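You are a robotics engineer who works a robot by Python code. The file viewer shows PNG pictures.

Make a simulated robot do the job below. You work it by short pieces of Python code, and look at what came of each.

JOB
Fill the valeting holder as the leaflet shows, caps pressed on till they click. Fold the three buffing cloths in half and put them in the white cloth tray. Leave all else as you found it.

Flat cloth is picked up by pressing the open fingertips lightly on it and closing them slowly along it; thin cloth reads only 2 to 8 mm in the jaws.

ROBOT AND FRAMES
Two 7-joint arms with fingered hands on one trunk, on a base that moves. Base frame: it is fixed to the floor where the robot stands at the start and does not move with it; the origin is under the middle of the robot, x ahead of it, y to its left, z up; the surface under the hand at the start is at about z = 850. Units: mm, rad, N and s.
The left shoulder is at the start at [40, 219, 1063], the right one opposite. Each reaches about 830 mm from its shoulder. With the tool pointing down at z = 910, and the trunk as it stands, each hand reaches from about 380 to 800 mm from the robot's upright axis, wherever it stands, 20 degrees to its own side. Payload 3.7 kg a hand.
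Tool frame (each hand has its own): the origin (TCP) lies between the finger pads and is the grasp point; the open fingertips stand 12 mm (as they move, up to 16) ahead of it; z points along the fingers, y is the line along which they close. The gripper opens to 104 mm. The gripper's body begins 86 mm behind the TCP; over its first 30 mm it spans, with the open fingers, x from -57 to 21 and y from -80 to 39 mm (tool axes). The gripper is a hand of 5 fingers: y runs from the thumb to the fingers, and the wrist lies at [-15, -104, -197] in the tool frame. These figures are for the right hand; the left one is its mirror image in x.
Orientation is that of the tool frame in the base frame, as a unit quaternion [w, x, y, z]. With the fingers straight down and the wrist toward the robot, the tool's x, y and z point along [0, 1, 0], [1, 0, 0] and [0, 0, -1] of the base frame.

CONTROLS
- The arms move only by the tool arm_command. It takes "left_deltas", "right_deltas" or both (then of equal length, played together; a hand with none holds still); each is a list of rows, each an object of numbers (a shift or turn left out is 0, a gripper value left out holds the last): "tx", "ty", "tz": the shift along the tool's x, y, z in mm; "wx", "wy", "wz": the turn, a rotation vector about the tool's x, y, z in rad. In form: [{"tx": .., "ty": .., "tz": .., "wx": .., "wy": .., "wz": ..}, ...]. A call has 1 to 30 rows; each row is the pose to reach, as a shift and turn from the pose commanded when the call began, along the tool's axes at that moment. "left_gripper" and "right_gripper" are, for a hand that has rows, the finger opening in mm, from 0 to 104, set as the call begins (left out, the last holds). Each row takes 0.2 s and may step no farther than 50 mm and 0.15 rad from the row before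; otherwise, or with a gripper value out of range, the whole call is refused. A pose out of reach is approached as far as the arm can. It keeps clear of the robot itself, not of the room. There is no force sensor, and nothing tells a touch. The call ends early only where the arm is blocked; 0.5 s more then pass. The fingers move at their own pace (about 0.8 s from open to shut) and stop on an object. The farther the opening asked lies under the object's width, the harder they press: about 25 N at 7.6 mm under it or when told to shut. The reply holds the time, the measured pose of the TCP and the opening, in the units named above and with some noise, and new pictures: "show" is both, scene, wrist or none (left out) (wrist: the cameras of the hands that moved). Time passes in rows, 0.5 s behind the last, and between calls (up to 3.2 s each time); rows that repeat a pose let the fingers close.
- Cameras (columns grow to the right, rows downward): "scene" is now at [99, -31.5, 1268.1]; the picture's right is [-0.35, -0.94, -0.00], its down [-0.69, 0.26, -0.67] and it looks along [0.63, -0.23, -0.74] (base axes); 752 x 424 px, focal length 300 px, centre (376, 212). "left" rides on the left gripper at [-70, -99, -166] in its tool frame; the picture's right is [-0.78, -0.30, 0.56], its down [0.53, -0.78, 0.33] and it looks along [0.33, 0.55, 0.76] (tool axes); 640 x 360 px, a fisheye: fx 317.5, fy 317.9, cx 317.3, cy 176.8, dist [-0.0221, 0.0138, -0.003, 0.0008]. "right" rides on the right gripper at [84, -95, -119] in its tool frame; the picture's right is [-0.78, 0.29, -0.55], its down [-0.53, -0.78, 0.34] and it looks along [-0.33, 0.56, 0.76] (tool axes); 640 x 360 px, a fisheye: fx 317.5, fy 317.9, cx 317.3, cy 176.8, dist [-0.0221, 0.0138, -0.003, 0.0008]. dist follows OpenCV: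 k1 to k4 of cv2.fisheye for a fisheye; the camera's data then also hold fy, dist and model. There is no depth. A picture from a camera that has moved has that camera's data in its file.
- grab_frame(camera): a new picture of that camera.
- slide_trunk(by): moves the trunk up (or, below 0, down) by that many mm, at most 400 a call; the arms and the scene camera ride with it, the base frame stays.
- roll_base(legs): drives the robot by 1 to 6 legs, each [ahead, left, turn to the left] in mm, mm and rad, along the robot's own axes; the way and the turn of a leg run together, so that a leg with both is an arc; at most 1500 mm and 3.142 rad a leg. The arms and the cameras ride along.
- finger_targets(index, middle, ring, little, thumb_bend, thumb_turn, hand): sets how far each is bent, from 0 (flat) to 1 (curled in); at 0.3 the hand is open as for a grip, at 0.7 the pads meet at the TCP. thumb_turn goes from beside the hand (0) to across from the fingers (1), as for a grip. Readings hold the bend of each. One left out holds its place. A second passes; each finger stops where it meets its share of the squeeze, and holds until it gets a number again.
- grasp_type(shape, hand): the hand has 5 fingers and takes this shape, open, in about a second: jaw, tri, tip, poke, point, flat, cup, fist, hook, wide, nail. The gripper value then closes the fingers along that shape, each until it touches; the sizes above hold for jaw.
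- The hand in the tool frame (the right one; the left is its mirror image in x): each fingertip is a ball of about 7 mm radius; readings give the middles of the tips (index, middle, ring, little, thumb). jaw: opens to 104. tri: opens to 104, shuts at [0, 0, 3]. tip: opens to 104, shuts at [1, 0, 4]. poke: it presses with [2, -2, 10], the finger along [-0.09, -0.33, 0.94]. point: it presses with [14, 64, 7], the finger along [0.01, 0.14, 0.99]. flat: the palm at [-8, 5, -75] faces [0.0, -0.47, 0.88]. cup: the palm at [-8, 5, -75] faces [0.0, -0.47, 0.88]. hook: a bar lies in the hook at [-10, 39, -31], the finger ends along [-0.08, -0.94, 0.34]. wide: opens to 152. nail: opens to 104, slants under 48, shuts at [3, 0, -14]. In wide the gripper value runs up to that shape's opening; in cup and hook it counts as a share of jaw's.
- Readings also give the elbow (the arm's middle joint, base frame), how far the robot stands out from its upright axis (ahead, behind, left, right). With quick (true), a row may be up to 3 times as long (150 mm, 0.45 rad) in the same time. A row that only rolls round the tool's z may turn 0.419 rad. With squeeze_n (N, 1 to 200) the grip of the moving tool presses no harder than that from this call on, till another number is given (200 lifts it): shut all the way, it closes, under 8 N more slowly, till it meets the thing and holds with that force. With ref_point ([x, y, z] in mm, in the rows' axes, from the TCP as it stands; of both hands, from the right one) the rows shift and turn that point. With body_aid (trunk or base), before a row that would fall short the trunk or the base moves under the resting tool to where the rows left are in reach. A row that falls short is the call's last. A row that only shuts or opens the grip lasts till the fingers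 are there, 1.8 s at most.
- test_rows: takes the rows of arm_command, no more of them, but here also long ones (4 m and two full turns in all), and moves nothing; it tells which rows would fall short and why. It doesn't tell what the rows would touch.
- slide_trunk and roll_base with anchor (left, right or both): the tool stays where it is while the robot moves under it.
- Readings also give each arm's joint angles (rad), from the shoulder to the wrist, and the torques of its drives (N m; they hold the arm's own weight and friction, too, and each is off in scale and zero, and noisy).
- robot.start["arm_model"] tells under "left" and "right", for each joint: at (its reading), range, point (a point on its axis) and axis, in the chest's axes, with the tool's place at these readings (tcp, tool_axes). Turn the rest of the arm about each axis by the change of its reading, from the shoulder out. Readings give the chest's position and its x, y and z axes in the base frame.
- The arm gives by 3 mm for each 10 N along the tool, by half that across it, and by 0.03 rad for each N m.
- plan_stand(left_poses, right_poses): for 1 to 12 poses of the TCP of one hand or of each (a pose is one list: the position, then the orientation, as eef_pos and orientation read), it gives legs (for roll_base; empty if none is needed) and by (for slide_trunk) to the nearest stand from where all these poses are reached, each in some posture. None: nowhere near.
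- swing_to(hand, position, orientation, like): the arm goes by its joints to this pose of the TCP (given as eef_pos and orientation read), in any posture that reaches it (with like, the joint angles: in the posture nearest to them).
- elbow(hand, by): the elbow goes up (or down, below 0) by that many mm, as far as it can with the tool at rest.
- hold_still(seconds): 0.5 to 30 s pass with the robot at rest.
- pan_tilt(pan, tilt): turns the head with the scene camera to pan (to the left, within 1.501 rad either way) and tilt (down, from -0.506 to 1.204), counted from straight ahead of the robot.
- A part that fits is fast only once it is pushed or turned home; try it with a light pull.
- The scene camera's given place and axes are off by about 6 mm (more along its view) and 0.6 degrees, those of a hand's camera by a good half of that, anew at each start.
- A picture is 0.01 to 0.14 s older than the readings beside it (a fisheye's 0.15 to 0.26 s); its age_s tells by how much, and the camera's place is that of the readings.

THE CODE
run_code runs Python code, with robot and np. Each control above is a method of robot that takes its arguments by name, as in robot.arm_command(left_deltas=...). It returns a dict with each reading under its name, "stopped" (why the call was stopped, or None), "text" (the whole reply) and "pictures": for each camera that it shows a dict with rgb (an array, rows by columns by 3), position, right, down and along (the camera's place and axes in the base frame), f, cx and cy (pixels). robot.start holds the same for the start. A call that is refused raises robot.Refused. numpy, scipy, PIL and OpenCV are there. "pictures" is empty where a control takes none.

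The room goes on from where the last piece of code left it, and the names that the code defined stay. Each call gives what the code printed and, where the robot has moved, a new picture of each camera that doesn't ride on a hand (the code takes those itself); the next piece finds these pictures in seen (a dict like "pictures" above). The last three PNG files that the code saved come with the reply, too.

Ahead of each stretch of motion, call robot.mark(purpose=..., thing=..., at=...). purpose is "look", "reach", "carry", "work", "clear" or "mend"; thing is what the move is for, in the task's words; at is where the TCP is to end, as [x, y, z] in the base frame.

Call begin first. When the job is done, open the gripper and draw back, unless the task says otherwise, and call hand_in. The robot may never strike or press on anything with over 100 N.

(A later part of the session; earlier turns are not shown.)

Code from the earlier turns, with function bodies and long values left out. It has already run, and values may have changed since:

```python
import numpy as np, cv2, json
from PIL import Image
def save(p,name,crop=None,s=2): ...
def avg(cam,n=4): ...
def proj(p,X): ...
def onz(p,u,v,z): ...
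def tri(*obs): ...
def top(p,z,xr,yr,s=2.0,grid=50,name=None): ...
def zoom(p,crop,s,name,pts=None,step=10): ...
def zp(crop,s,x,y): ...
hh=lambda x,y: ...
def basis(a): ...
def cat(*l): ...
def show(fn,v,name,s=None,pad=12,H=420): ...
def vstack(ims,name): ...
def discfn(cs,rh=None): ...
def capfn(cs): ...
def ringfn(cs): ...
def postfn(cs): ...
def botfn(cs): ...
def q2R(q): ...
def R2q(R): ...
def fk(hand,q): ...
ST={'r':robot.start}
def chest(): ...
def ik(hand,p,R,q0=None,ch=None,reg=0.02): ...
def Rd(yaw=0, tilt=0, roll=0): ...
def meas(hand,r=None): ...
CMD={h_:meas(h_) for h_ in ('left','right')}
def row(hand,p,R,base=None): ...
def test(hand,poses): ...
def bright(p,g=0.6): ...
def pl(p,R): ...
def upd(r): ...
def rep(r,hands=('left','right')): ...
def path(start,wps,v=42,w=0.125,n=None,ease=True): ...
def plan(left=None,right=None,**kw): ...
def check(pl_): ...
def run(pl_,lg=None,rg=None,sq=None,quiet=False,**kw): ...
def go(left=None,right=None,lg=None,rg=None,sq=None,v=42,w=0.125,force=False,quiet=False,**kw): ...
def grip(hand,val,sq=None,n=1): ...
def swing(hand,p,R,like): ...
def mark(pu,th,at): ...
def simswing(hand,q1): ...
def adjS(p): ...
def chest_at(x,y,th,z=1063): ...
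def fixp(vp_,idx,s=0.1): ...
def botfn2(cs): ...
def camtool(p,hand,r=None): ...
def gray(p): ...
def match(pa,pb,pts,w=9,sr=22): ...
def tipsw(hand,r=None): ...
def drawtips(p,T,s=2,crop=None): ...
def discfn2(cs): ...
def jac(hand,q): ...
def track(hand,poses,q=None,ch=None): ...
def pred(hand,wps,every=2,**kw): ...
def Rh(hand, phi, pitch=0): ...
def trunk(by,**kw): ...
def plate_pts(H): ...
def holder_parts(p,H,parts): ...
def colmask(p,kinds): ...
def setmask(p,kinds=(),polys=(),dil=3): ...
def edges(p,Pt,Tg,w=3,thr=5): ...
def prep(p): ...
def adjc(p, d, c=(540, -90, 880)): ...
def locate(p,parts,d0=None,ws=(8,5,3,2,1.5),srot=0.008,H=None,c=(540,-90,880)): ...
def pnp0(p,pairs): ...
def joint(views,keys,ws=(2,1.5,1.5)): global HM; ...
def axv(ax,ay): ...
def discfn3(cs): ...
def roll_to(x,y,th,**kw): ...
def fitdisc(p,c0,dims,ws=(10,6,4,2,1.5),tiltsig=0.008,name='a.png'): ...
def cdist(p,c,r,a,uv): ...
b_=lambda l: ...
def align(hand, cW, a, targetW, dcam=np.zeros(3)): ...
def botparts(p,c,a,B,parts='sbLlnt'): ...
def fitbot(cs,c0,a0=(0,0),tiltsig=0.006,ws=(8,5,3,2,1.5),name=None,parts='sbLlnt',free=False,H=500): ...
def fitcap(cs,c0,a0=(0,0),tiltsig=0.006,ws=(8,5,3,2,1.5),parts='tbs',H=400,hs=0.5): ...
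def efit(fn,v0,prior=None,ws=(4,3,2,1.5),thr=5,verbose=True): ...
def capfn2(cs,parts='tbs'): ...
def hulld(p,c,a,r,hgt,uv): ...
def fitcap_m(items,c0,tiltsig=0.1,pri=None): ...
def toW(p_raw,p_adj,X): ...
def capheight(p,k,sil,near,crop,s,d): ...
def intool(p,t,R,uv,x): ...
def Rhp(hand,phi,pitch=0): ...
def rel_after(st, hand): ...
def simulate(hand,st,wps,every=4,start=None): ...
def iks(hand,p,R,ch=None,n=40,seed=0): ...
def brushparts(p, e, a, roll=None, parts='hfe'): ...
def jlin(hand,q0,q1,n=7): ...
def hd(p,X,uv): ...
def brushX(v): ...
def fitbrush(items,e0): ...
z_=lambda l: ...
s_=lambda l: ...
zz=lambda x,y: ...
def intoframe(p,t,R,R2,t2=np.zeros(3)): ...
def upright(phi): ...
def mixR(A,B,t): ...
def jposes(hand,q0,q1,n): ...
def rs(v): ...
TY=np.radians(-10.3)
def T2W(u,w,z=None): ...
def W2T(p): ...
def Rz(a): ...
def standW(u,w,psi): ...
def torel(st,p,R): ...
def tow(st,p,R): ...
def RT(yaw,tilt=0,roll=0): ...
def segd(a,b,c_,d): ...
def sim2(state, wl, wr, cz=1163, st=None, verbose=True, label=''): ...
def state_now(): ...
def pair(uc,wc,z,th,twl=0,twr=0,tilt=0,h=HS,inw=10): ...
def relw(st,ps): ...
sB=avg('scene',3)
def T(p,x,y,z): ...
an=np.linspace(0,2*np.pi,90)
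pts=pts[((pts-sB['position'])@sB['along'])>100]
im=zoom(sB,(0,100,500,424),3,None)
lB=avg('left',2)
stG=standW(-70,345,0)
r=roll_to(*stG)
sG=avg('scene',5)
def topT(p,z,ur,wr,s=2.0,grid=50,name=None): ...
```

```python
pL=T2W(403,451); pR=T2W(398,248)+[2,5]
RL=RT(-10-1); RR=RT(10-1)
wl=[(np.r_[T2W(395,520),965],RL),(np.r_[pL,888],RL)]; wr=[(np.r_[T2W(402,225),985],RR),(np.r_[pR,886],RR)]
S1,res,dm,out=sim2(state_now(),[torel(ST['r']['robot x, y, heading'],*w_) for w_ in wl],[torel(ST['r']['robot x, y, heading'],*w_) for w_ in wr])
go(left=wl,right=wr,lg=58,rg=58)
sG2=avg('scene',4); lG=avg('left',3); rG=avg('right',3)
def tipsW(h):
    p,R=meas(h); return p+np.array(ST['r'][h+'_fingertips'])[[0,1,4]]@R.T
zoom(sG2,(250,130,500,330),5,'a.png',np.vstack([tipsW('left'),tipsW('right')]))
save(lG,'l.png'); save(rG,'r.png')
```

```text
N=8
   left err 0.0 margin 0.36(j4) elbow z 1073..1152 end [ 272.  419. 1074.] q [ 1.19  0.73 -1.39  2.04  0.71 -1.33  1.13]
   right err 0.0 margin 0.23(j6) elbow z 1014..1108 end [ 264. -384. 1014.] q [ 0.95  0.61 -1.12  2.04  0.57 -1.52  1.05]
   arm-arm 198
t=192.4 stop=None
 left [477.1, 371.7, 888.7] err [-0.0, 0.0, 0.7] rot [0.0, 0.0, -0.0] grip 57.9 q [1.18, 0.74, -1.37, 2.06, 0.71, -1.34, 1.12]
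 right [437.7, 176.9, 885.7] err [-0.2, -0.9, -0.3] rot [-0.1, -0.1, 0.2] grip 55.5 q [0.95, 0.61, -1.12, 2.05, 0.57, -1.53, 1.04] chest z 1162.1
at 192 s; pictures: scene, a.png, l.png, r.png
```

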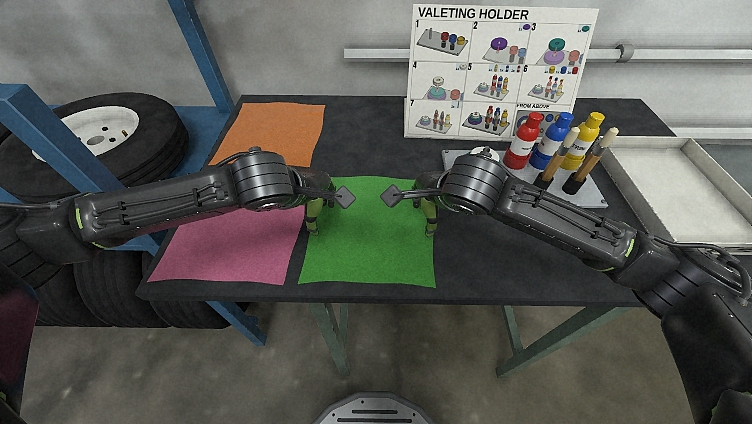

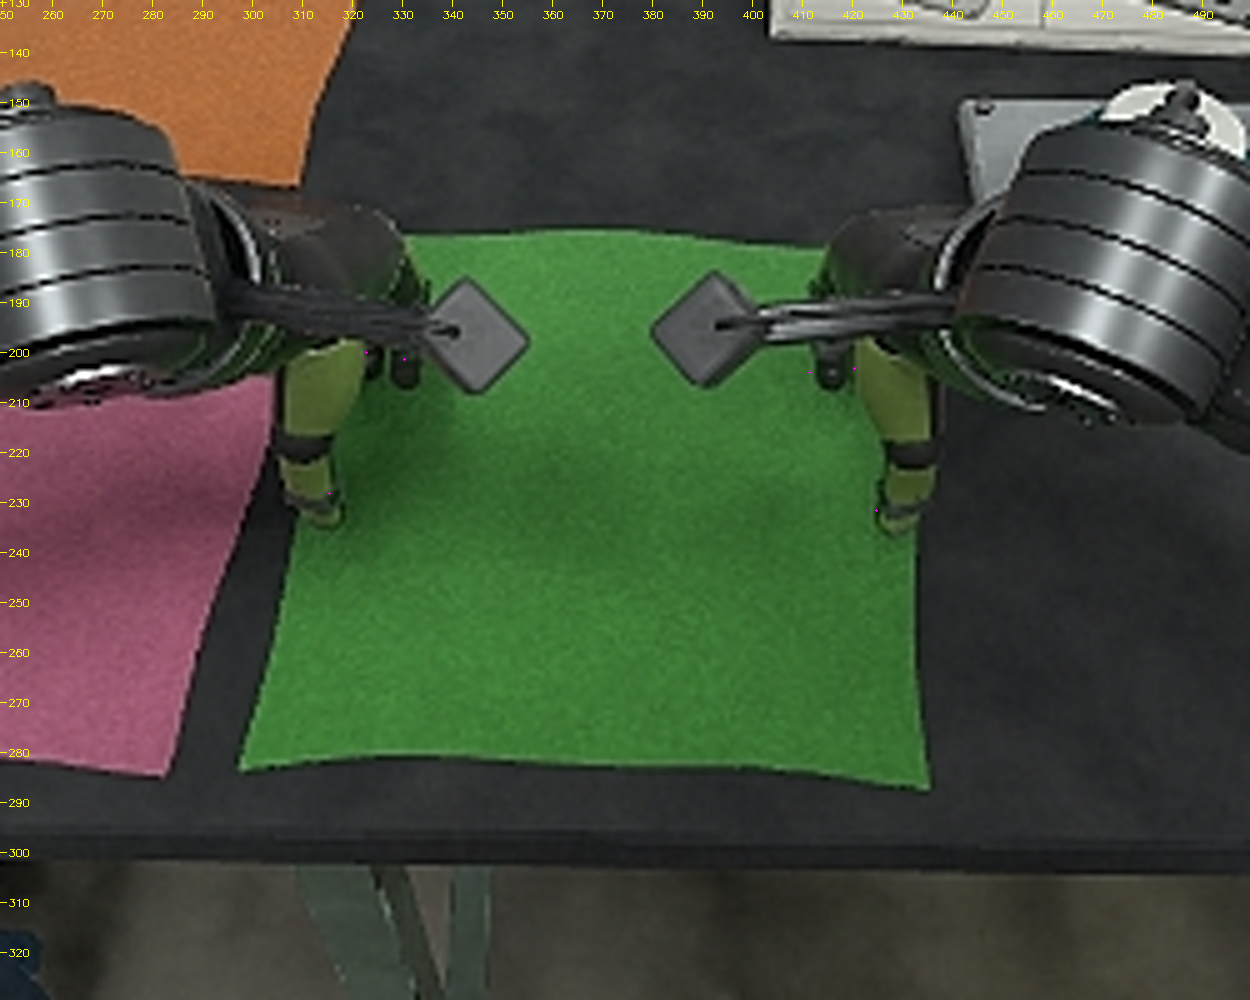

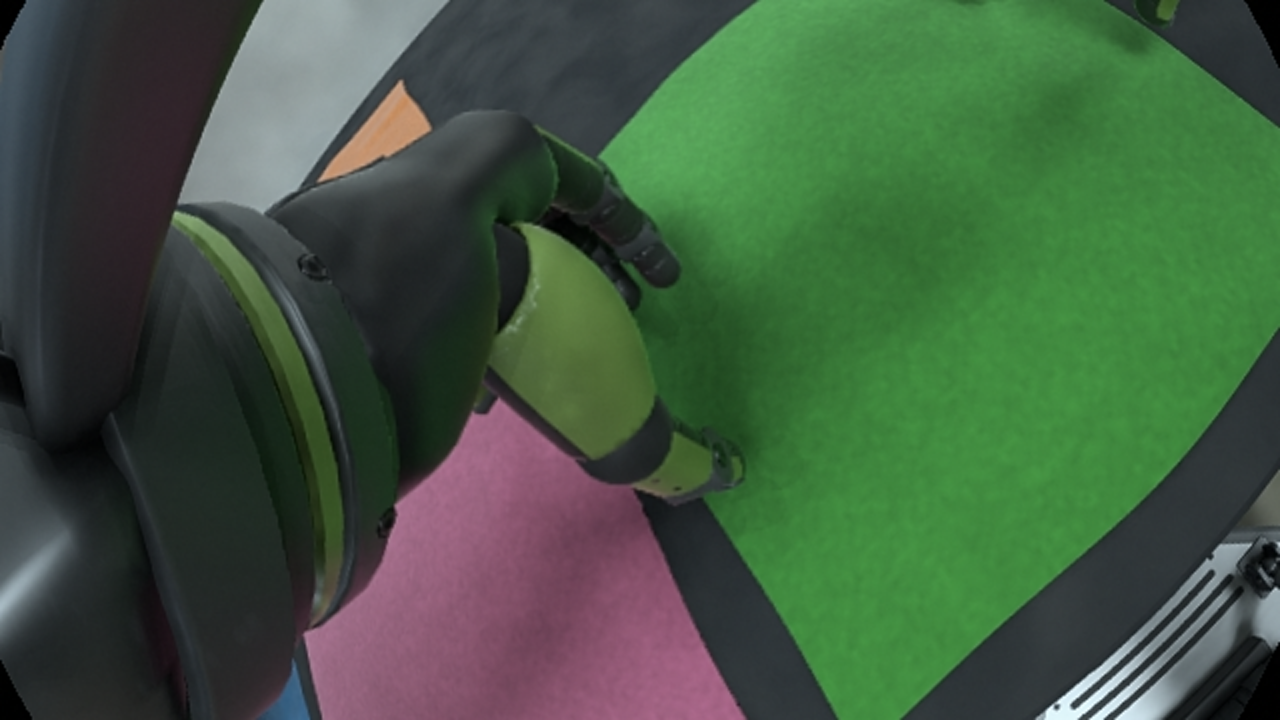

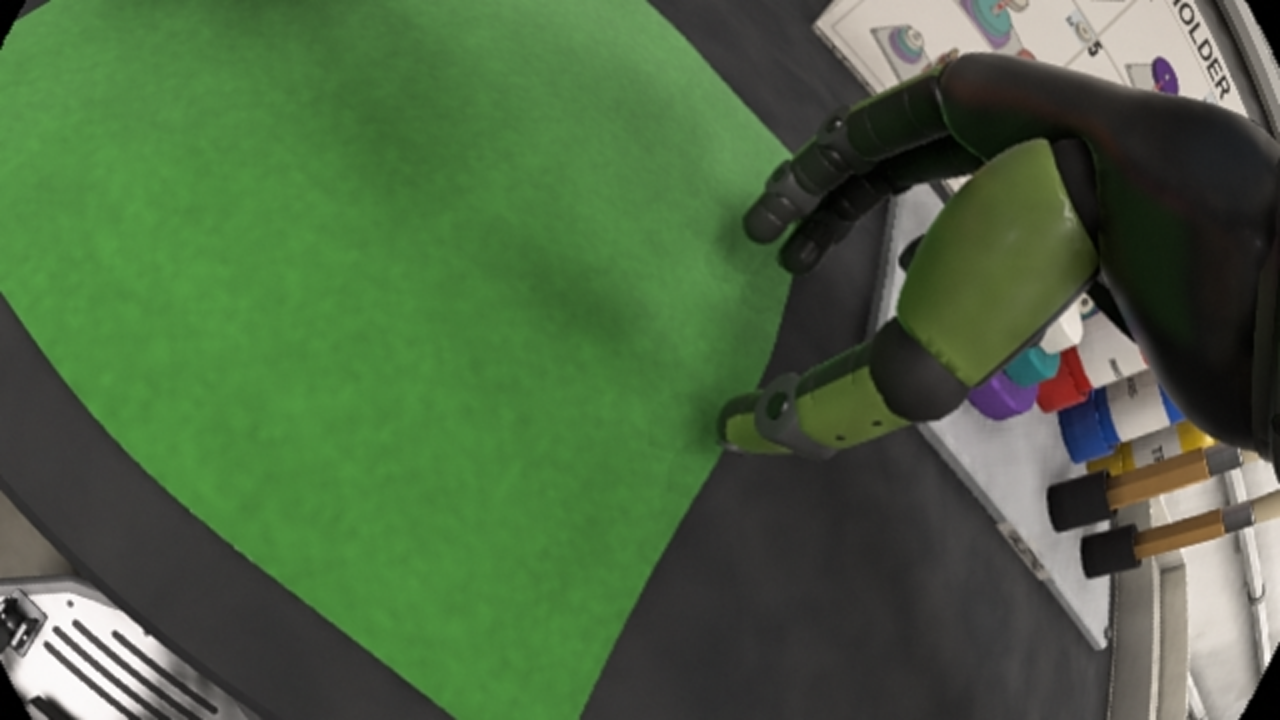

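```python
pL=T2W(408,449); pR=T2W(399,255)+[2,5]
r=run({'left':[(np.r_[pL,z],RL) for z in (878,871,867.5,866)],'right':[(np.r_[pR,z],RR) for z in (876,869,866,864.5)]})
print(r['left_joint torques'],r['right_joint torques'])
lG=avg('left',2); rG=avg('right',2)
Image.fromarray(np.vstack([cv2.resize(lG['rgb'],None,fx=1.5,fy=1.5),cv2.resize(rG['rgb'],None,fx=1.5,fy=1.5)])).save('h.png')
```

```text
t=193.5 stop=None
 left [481.7, 368.3, 867.0] err [-0.0, -0.5, 1.0] rot [-0.0, -0.2, -0.0] grip 57.9 q [1.15, 0.73, -1.4, 2.01, 0.66, -1.29, 1.13]
 right [440.1, 183.8, 866.2] err [-0.1, -0.7, 1.7] rot [-0.1, -0.2, 0.2] grip 55.5 q [0.92, 0.58, -1.15, 2.02, 0.52, -1.5, 1.06] chest z 1162.6
[9.76, 1.59, 6.86, 2.07, -0.62, 0.21, -0.1] [11.38, 1.61, 4.62, 2.32, -0.25, 0.33, 0.01]
at 193 s; pictures: scene, h.png
```

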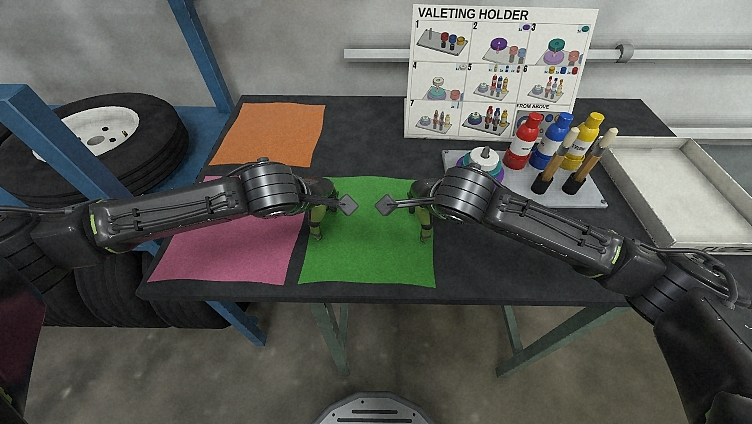

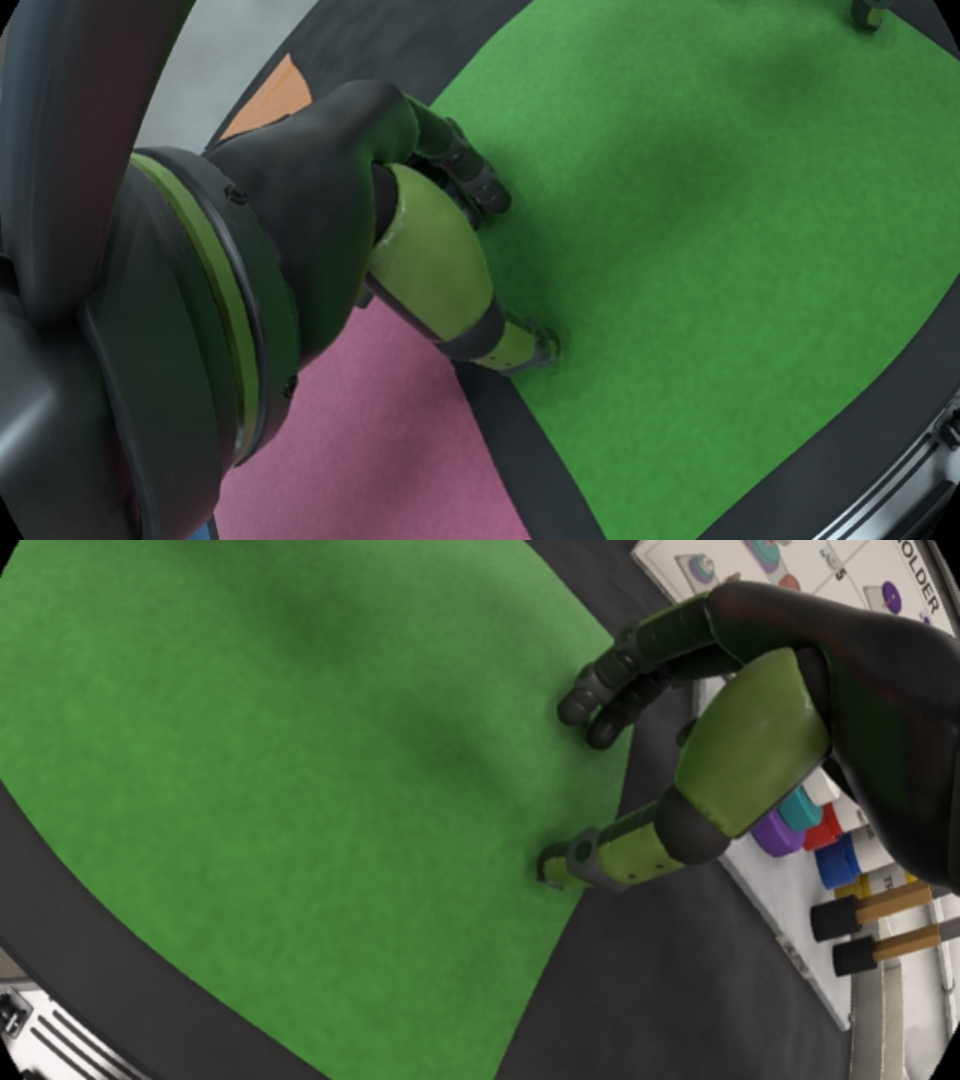

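```python
RL=RT(-11,0.6); RR=RT(9,0.6)
r=run({'left':[(np.r_[pL,864.6],RL)],'right':[(np.r_[pR,864.8],RR)]})
mark('work','green cloth',list(np.r_[pR,865].round()))
r=run({'left':[CMD['left']]*8,'right':[CMD['right']]*8},lg=0,rg=0,sq=7)
print(r['left_fingertips'],r['right_fingertips'])
def hands(name='h.png',n=2,s=1.5):
    global lG,rG
    lG=avg('left',n); rG=avg('right',n)
    Image.fromarray(np.vstack([cv2.resize(lG['rgb'],None,fx=s,fy=s,interpolation=cv2.INTER_CUBIC),cv2.resize(rG['rgb'],None,fx=s,fy=s,interpolation=cv2.INTER_CUBIC)])).save(name)
hands(n=1)
```

```text
t=194.1 stop=None
 left [481.8, 368.4, 866.5] err [0.1, -0.4, 1.9] rot [0.1, -0.1, 0.1] grip 58.1 q [1.15, 0.73, -1.4, 2.02, 0.65, -1.29, 1.14]
 right [440.1, 183.9, 866.1] err [-0.1, -0.6, 1.3] rot [-0.2, -0.2, 0.2] grip 57.4 q [0.92, 0.59, -1.15, 2.02, 0.51, -1.49, 1.06] chest z 1162.5
t=196.2 stop=None
 left [480.6, 368.4, 867.4] err [-1.1, -0.4, 2.8] rot [0.1, 0.3, -0.1] grip 18.4 q [1.15, 0.73, -1.4, 2.02, 0.65, -1.29, 1.13]
 right [440.4, 183.7, 866.7] err [0.2, -0.8, 1.9] rot [-0.1, -0.3, 0.2] grip 11.6 q [0.92, 0.59, -1.15, 2.02, 0.5, -1.49, 1.06] chest z 1162.6
[[-8.3, 21.3, 4.2], [7.6, 9.6, 4.0], [24.0, -6.8, -56.1], [36.6, -7.8, -62.6], [1.3, -20.7, 4.5]] [[9.4, 4.9, 3.7], [-8.1, 6.9, 4.3], [-25.1, -7.3, -55.0], [-36.2, -8.0, -62.5], [0.0, -23.5, 3.3]]
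at 196 s; pictures: scene, h.png
```

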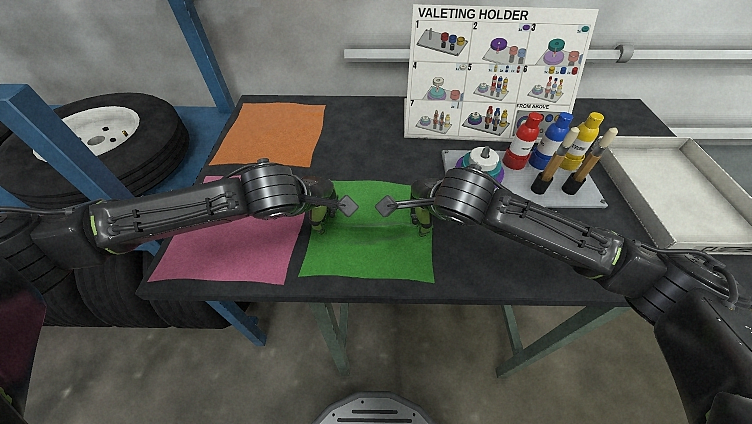

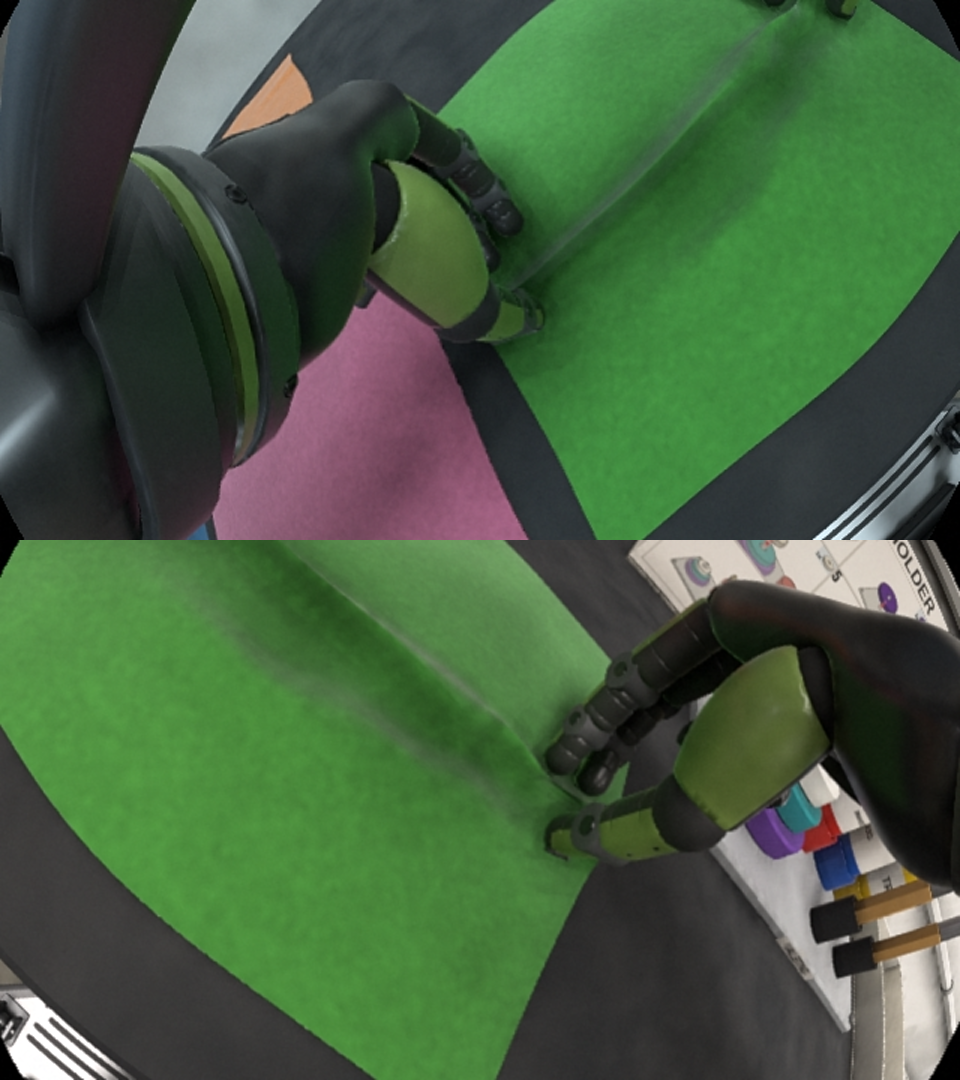

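```python
r=run({'left':[CMD['left']]*4,'right':[CMD['right']]*4},lg=0,rg=0,sq=22)
print(r['left_fingertips'],r['right_fingertips'])
hands(n=1); sG3=avg('scene',3); zoom(sG3,(250,130,500,330),4,'a.png')
```

```text
t=198.5 stop=None
 left [481.7, 368.4, 866.6] err [-0.0, -0.4, 2.0] rot [0.1, -0.1, 0.0] grip 3.6 q [1.15, 0.73, -1.4, 2.02, 0.65, -1.29, 1.14]
 right [439.6, 184.3, 866.8] err [-0.6, -0.2, 2.0] rot [0.0, -0.2, 0.2] grip 0.0 q [0.92, 0.59, -1.15, 2.03, 0.51, -1.49, 1.06] chest z 1162.7
[[-9.0, 8.9, 1.5], [9.1, 0.0, 3.5], [24.4, -4.5, -64.8], [37.3, -4.7, -70.2], [-1.8, -9.4, 0.5]] [[8.3, -6.2, 0.5], [-9.5, -1.0, 4.0], [-24.7, -6.0, -64.9], [-36.9, -4.3, -70.2], [0.0, -9.5, 2.0]]
at 199 s; pictures: scene, h.png, a.png
```

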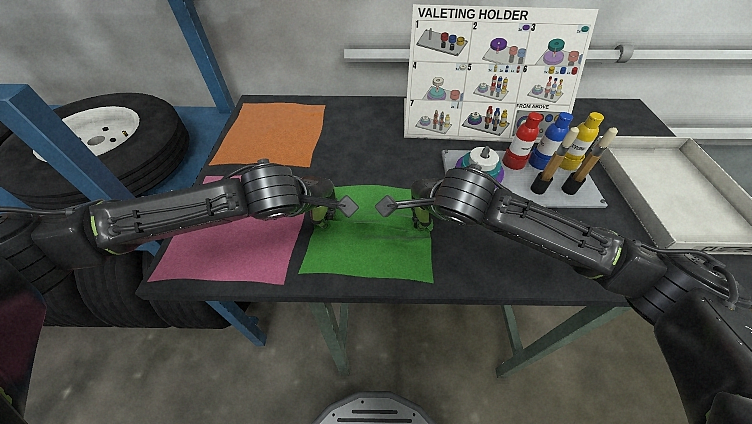

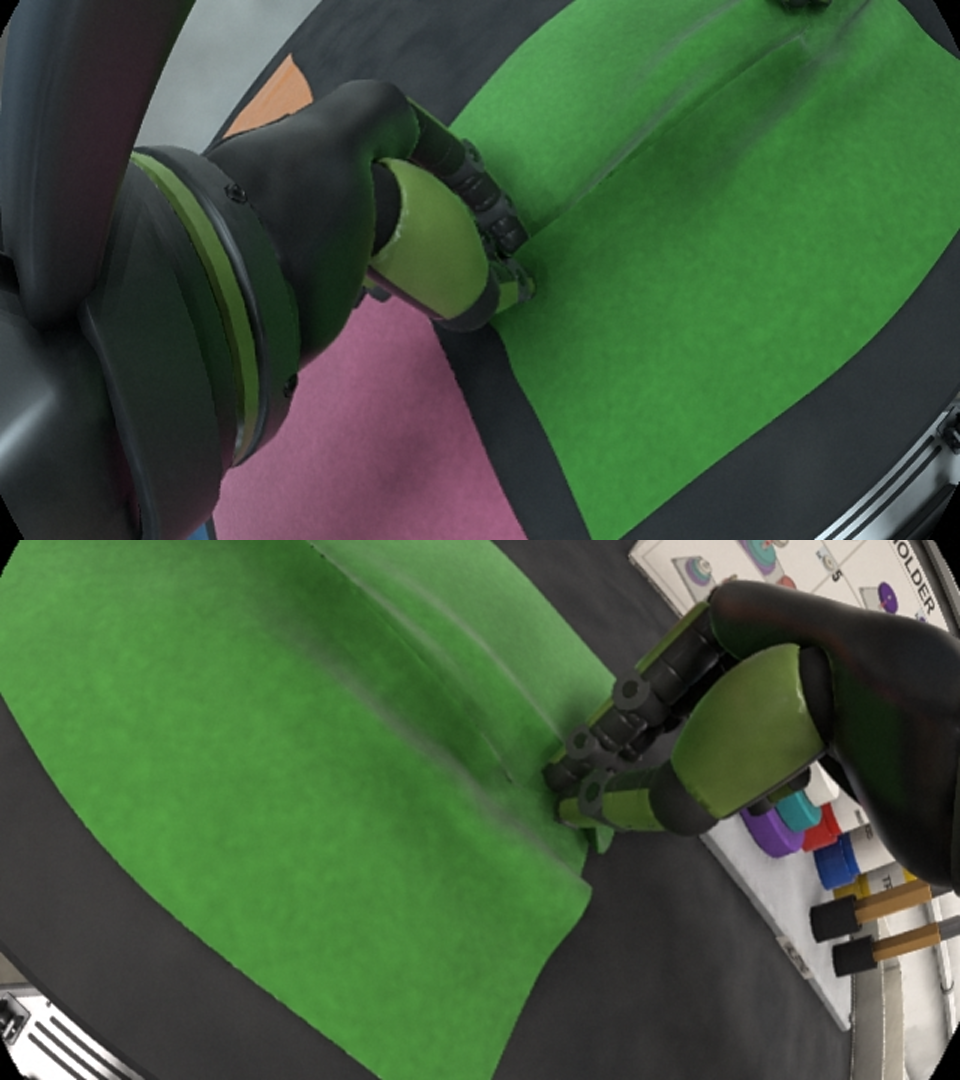

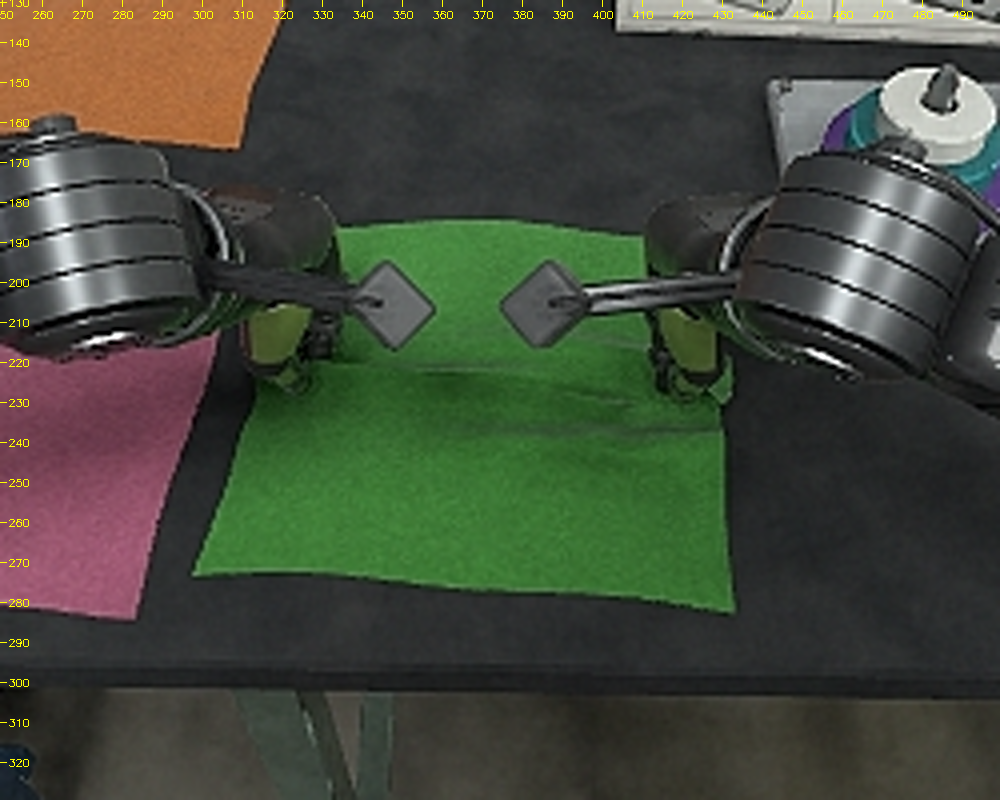

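```python
r=run({'left':[(np.r_[pL,z],RL) for z in (870,878,888,896)],'right':[(np.r_[pR,z],RR) for z in (870,878,888,896)]})
print(r['left_fingertips'],r['right_fingertips'])
hands(n=2); sG3=avg('scene',3); zoom(sG3,(250,130,500,330),4,'a.png')
```

```text
t=200.0 stop=None
 left [481.4, 368.6, 896.4] err [-0.3, -0.2, 0.4] rot [0.1, 0.1, 0.0] grip 3.5 q [1.2, 0.74, -1.36, 2.05, 0.72, -1.34, 1.12]
 right [439.6, 183.7, 895.4] err [-0.6, -0.8, -0.6] rot [-0.2, -0.2, 0.2] grip 0.0 q [0.96, 0.58, -1.11, 2.06, 0.56, -1.56, 1.05] chest z 1162.5
[[-8.5, 8.2, 2.7], [9.1, 0.0, 3.5], [24.4, -4.5, -64.8], [37.3, -4.7, -70.2], [-1.8, -9.4, 0.5]] [[8.0, -5.2, 1.3], [-9.5, -1.0, 4.0], [-24.7, -6.0, -64.9], [-36.9, -4.3, -70.2], [0.0, -9.5, 2.0]]
at 201 s; pictures: scene, h.png, a.png
```

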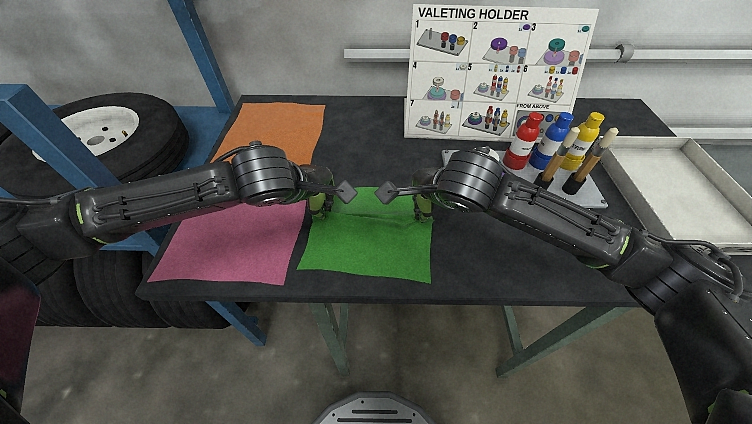

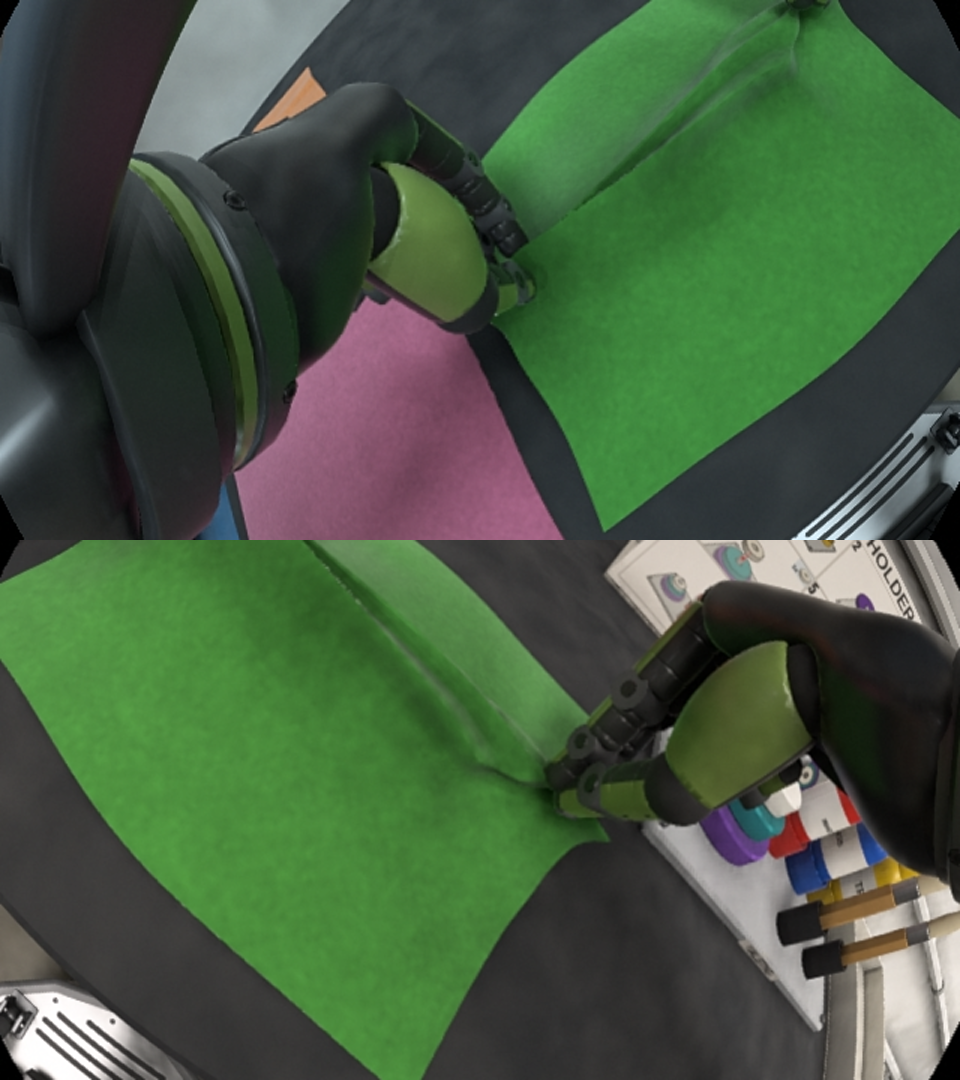

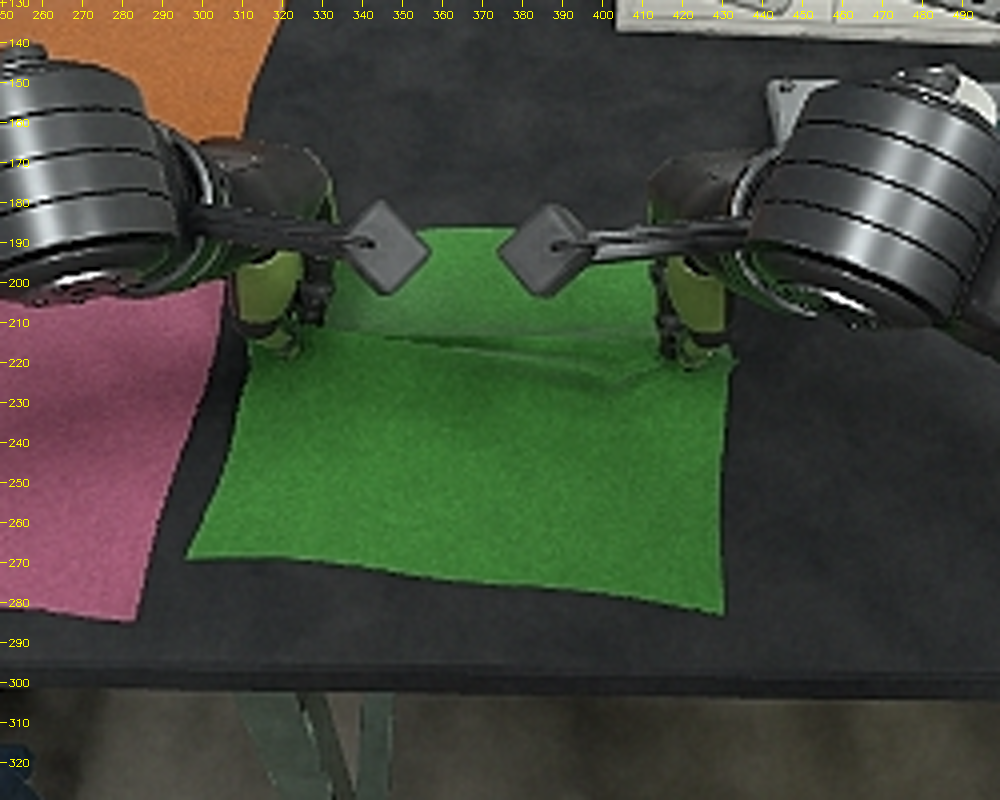

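```python
go(left=[(np.r_[pL,1035],RT(-11,8))],right=[(np.r_[pR,1034],RT(9,8))],v=30)
r=ST['r']; print(r['left_fingertips'],r['right_fingertips'])
hands(n=2); sG3=avg('scene',3); zoom(sG3,(250,100,500,330),4,'a.png')
```

```text
t=206.4 stop=None
 left [482.2, 368.8, 1035.7] err [0.5, -0.0, 0.7] rot [0.2, 0.0, 0.2] grip 3.5 q [1.43, 0.75, -1.2, 2.15, 0.91, -1.52, 1.11]
 right [440.2, 184.0, 1033.7] err [0.0, -0.5, -0.3] rot [-0.2, 0.1, 0.2] grip 0.0 q [1.2, 0.54, -0.96, 2.16, 0.74, -1.79, 1.06] chest z 1162.5
[[-8.5, 8.2, 2.7], [9.1, 0.0, 3.5], [24.4, -4.5, -64.8], [37.3, -4.7, -70.2], [-1.8, -9.4, 0.5]] [[8.0, -5.2, 1.3], [-9.5, -1.0, 4.0], [-24.7, -6.0, -64.9], [-36.9, -4.3, -70.2], [0.0, -9.5, 2.0]]
at 208 s; pictures: scene, h.png, a.png
```

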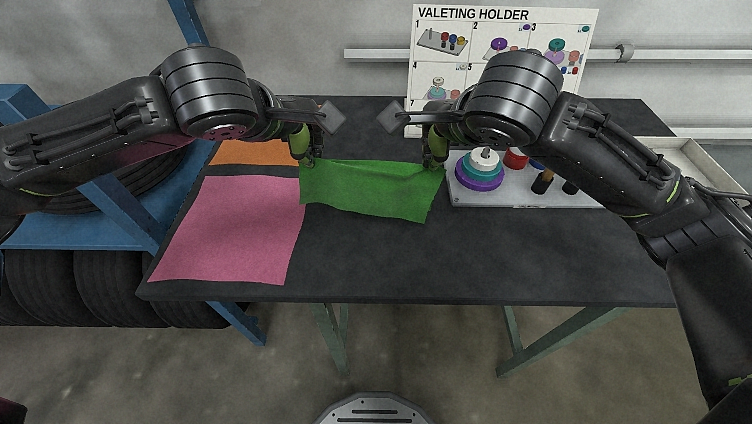

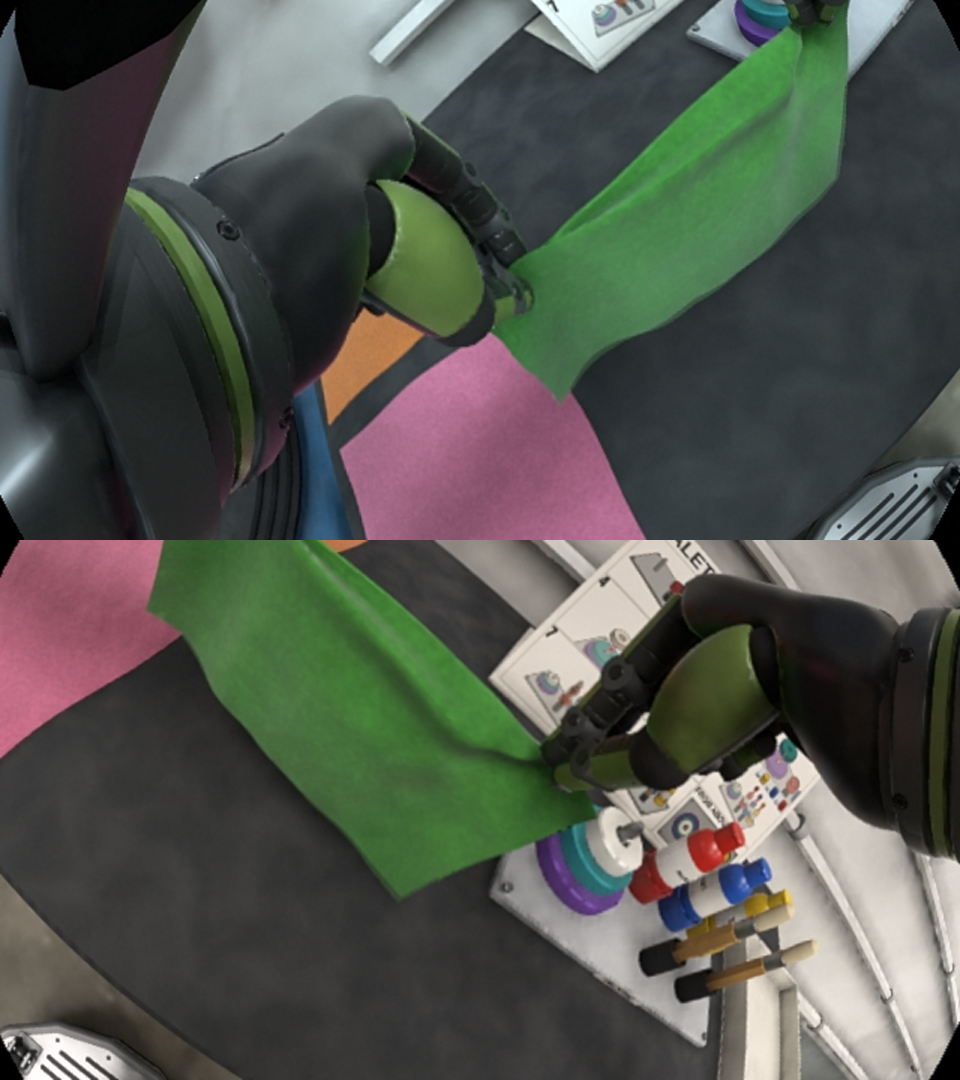

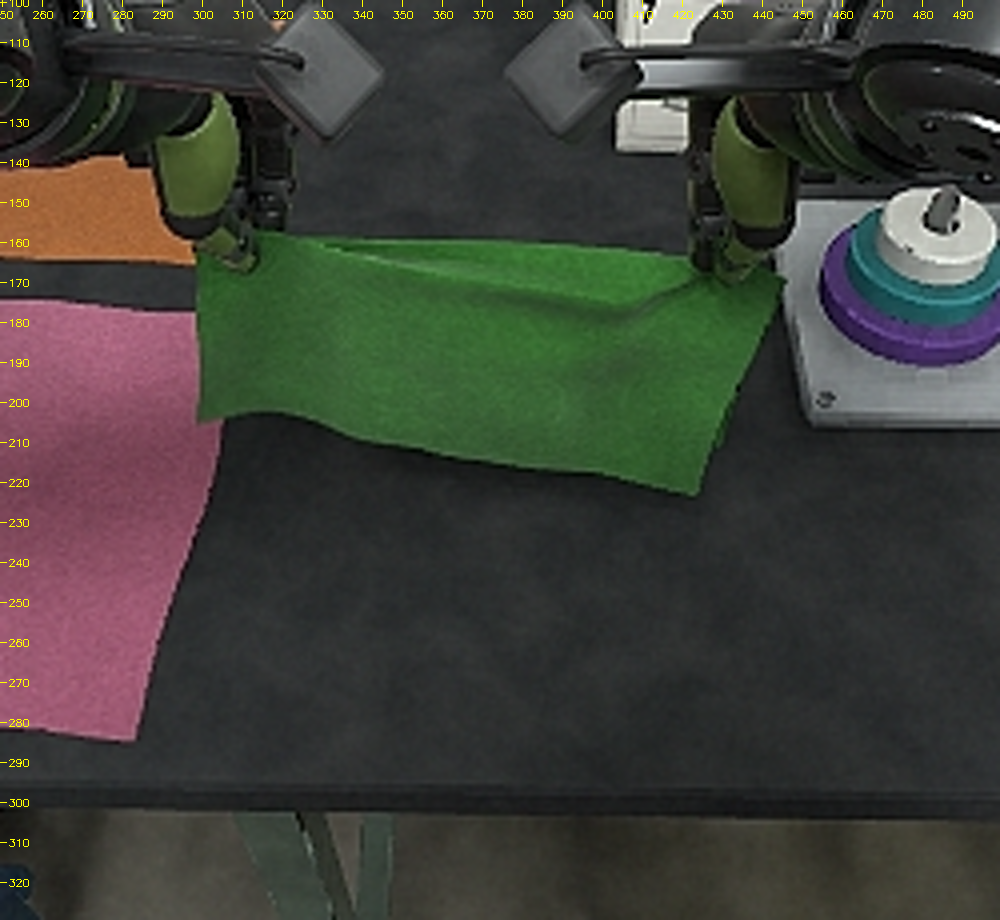

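```python
cs=(250,100,500,330); hl=lambda x,y:(x/1.5-0.17,y/1.5-0.17); hr=lambda x,y:(x/1.5-0.17,(y-540)/1.5-0.17)
def TT(X): return np.r_[W2T(X),X[2]].round(1)
for nm,obs in (('near right',[(sG3,*zp(cs,4,697,494)),(rG,*hr(400,899)),(lG,*hl(838,178))]),('near left',[(sG3,*zp(cs,4,199,423)),(rG,*hr(148,609)),(lG,*hl(560,402))]),('top right',[(sG3,*zp(cs,4,785,282)),(rG,*hr(597,818))])):
    X,e=tri(*obs); print(nm,TT(X),e, [TT(tri(obs[i],obs[j])[0]) for i in range(len(obs)) for j in range(i)])
print(TT(meas('left')[0]),TT(meas('right')[0]))
zoom(rG,(200,60,440,260),5,'a.png'); zoom(lG,(320,0,600,290),4,'b.png')
```

```text
near right [391.3 245.6 877.3] [3.3, 6.4, 8.1] [array([410.5, 240.4, 842.9]), array([394.7, 241.2, 874.5]), array([386.3, 251.1, 890.5])]
near left [397.1 488.5 921.1] [1.5, 1.3, 1.8] [array([393. , 486.4, 924.8]), array([404.4, 491.3, 910.2]), array([397.2, 488.5, 922.2])]
top right [ 397.6  225.5 1014.6] [1.4, 1.4] [array([ 397.6,  225.5, 1014.6])]
[ 408.5  449.1 1035.7] [ 400.2  259.7 1033.7]
at 208 s; pictures: a.png, b.png
```

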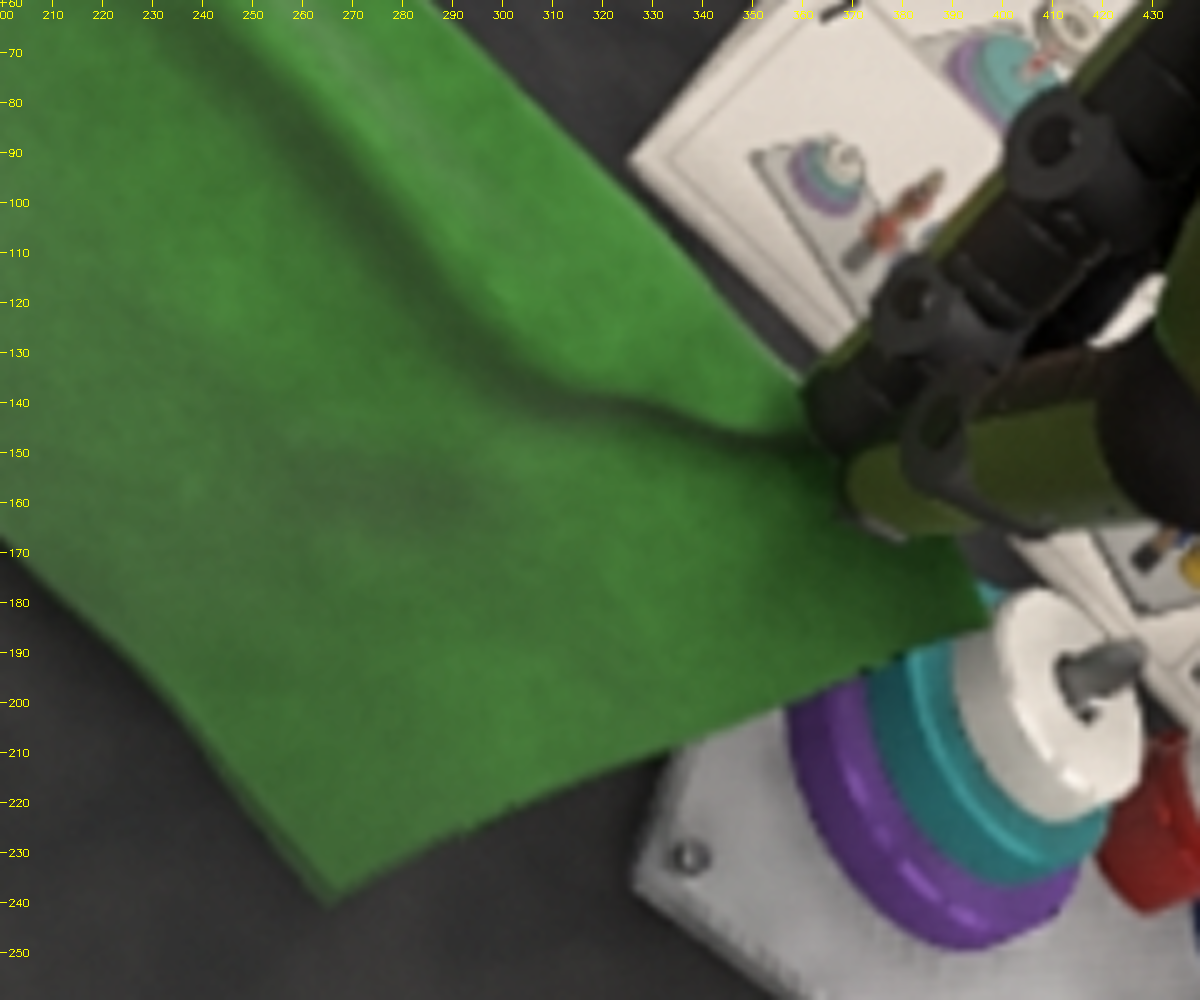

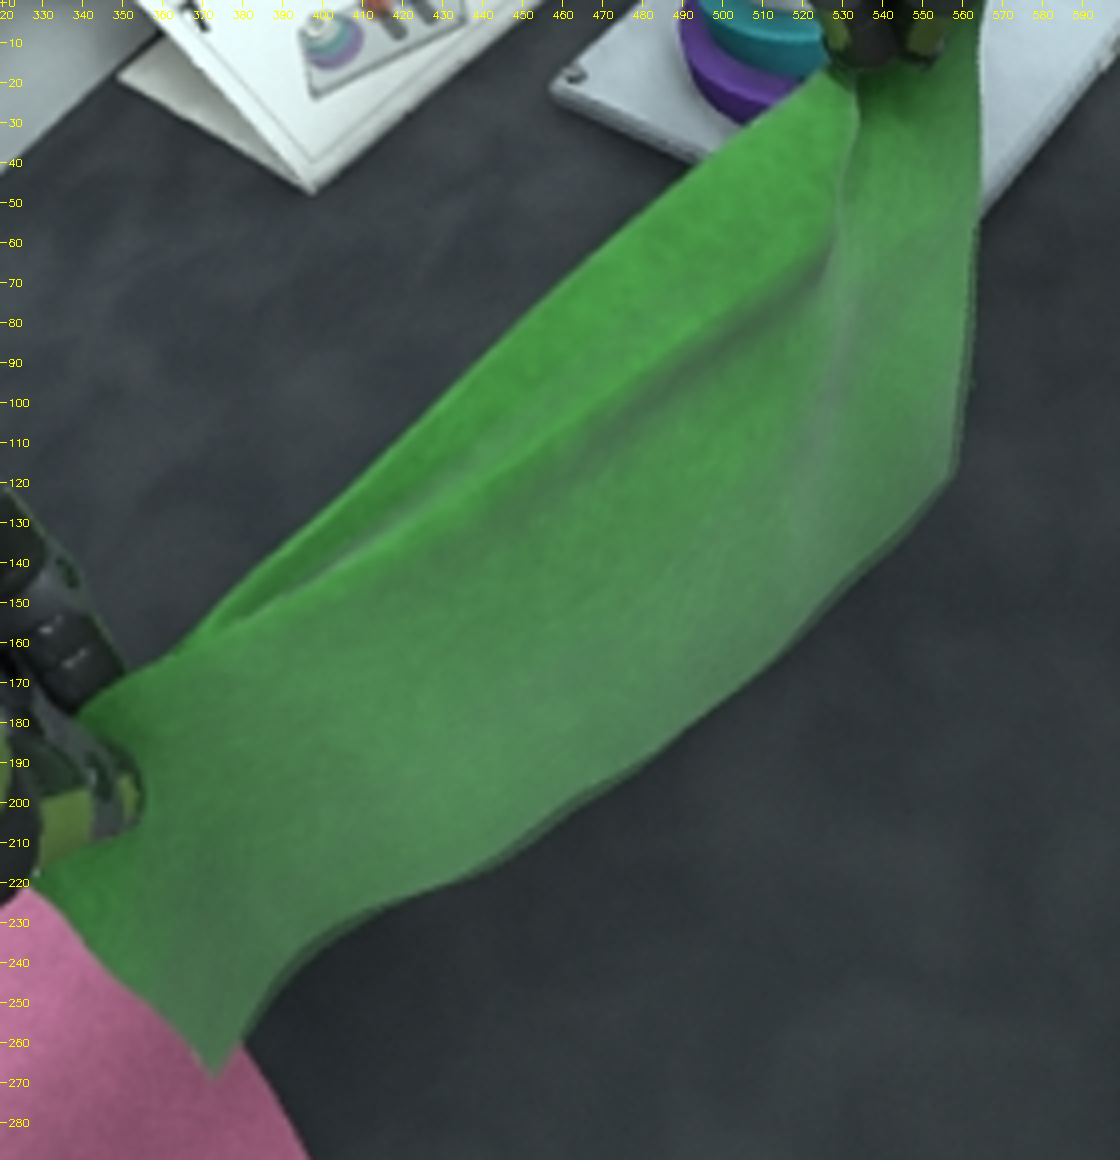

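```python
mark('look','cloth tray',list(CMD['right'][0].round()))
r=upd(robot.pan_tilt(pan=-1.2,tilt=0.8)); sC=avg('scene',3)
def foot(p,stands,name,r0=290):
    im=cv2.resize(p['rgb'],None,fx=2,fy=2,interpolation=cv2.INTER_CUBIC)
    for (u0,w0),col in zip(stands,((255,0,255),(0,255,255),(255,255,0))):
        pts=np.array([T2W(u0+r0*np.cos(a),w0+r0*np.sin(a),0) for a in an]); pts=pts[((pts-p['position'])@p['along'])>100]
        for q in proj(p,pts): cv2.circle(im,(int(q[0]*2),int(q[1]*2)),2,col,-1)
    Image.fromarray(im).save(name)
foot(sC,[(80,-650),(20,-520)],'s.png')
```

```text
at 210 s; pictures: scene, s.png
```

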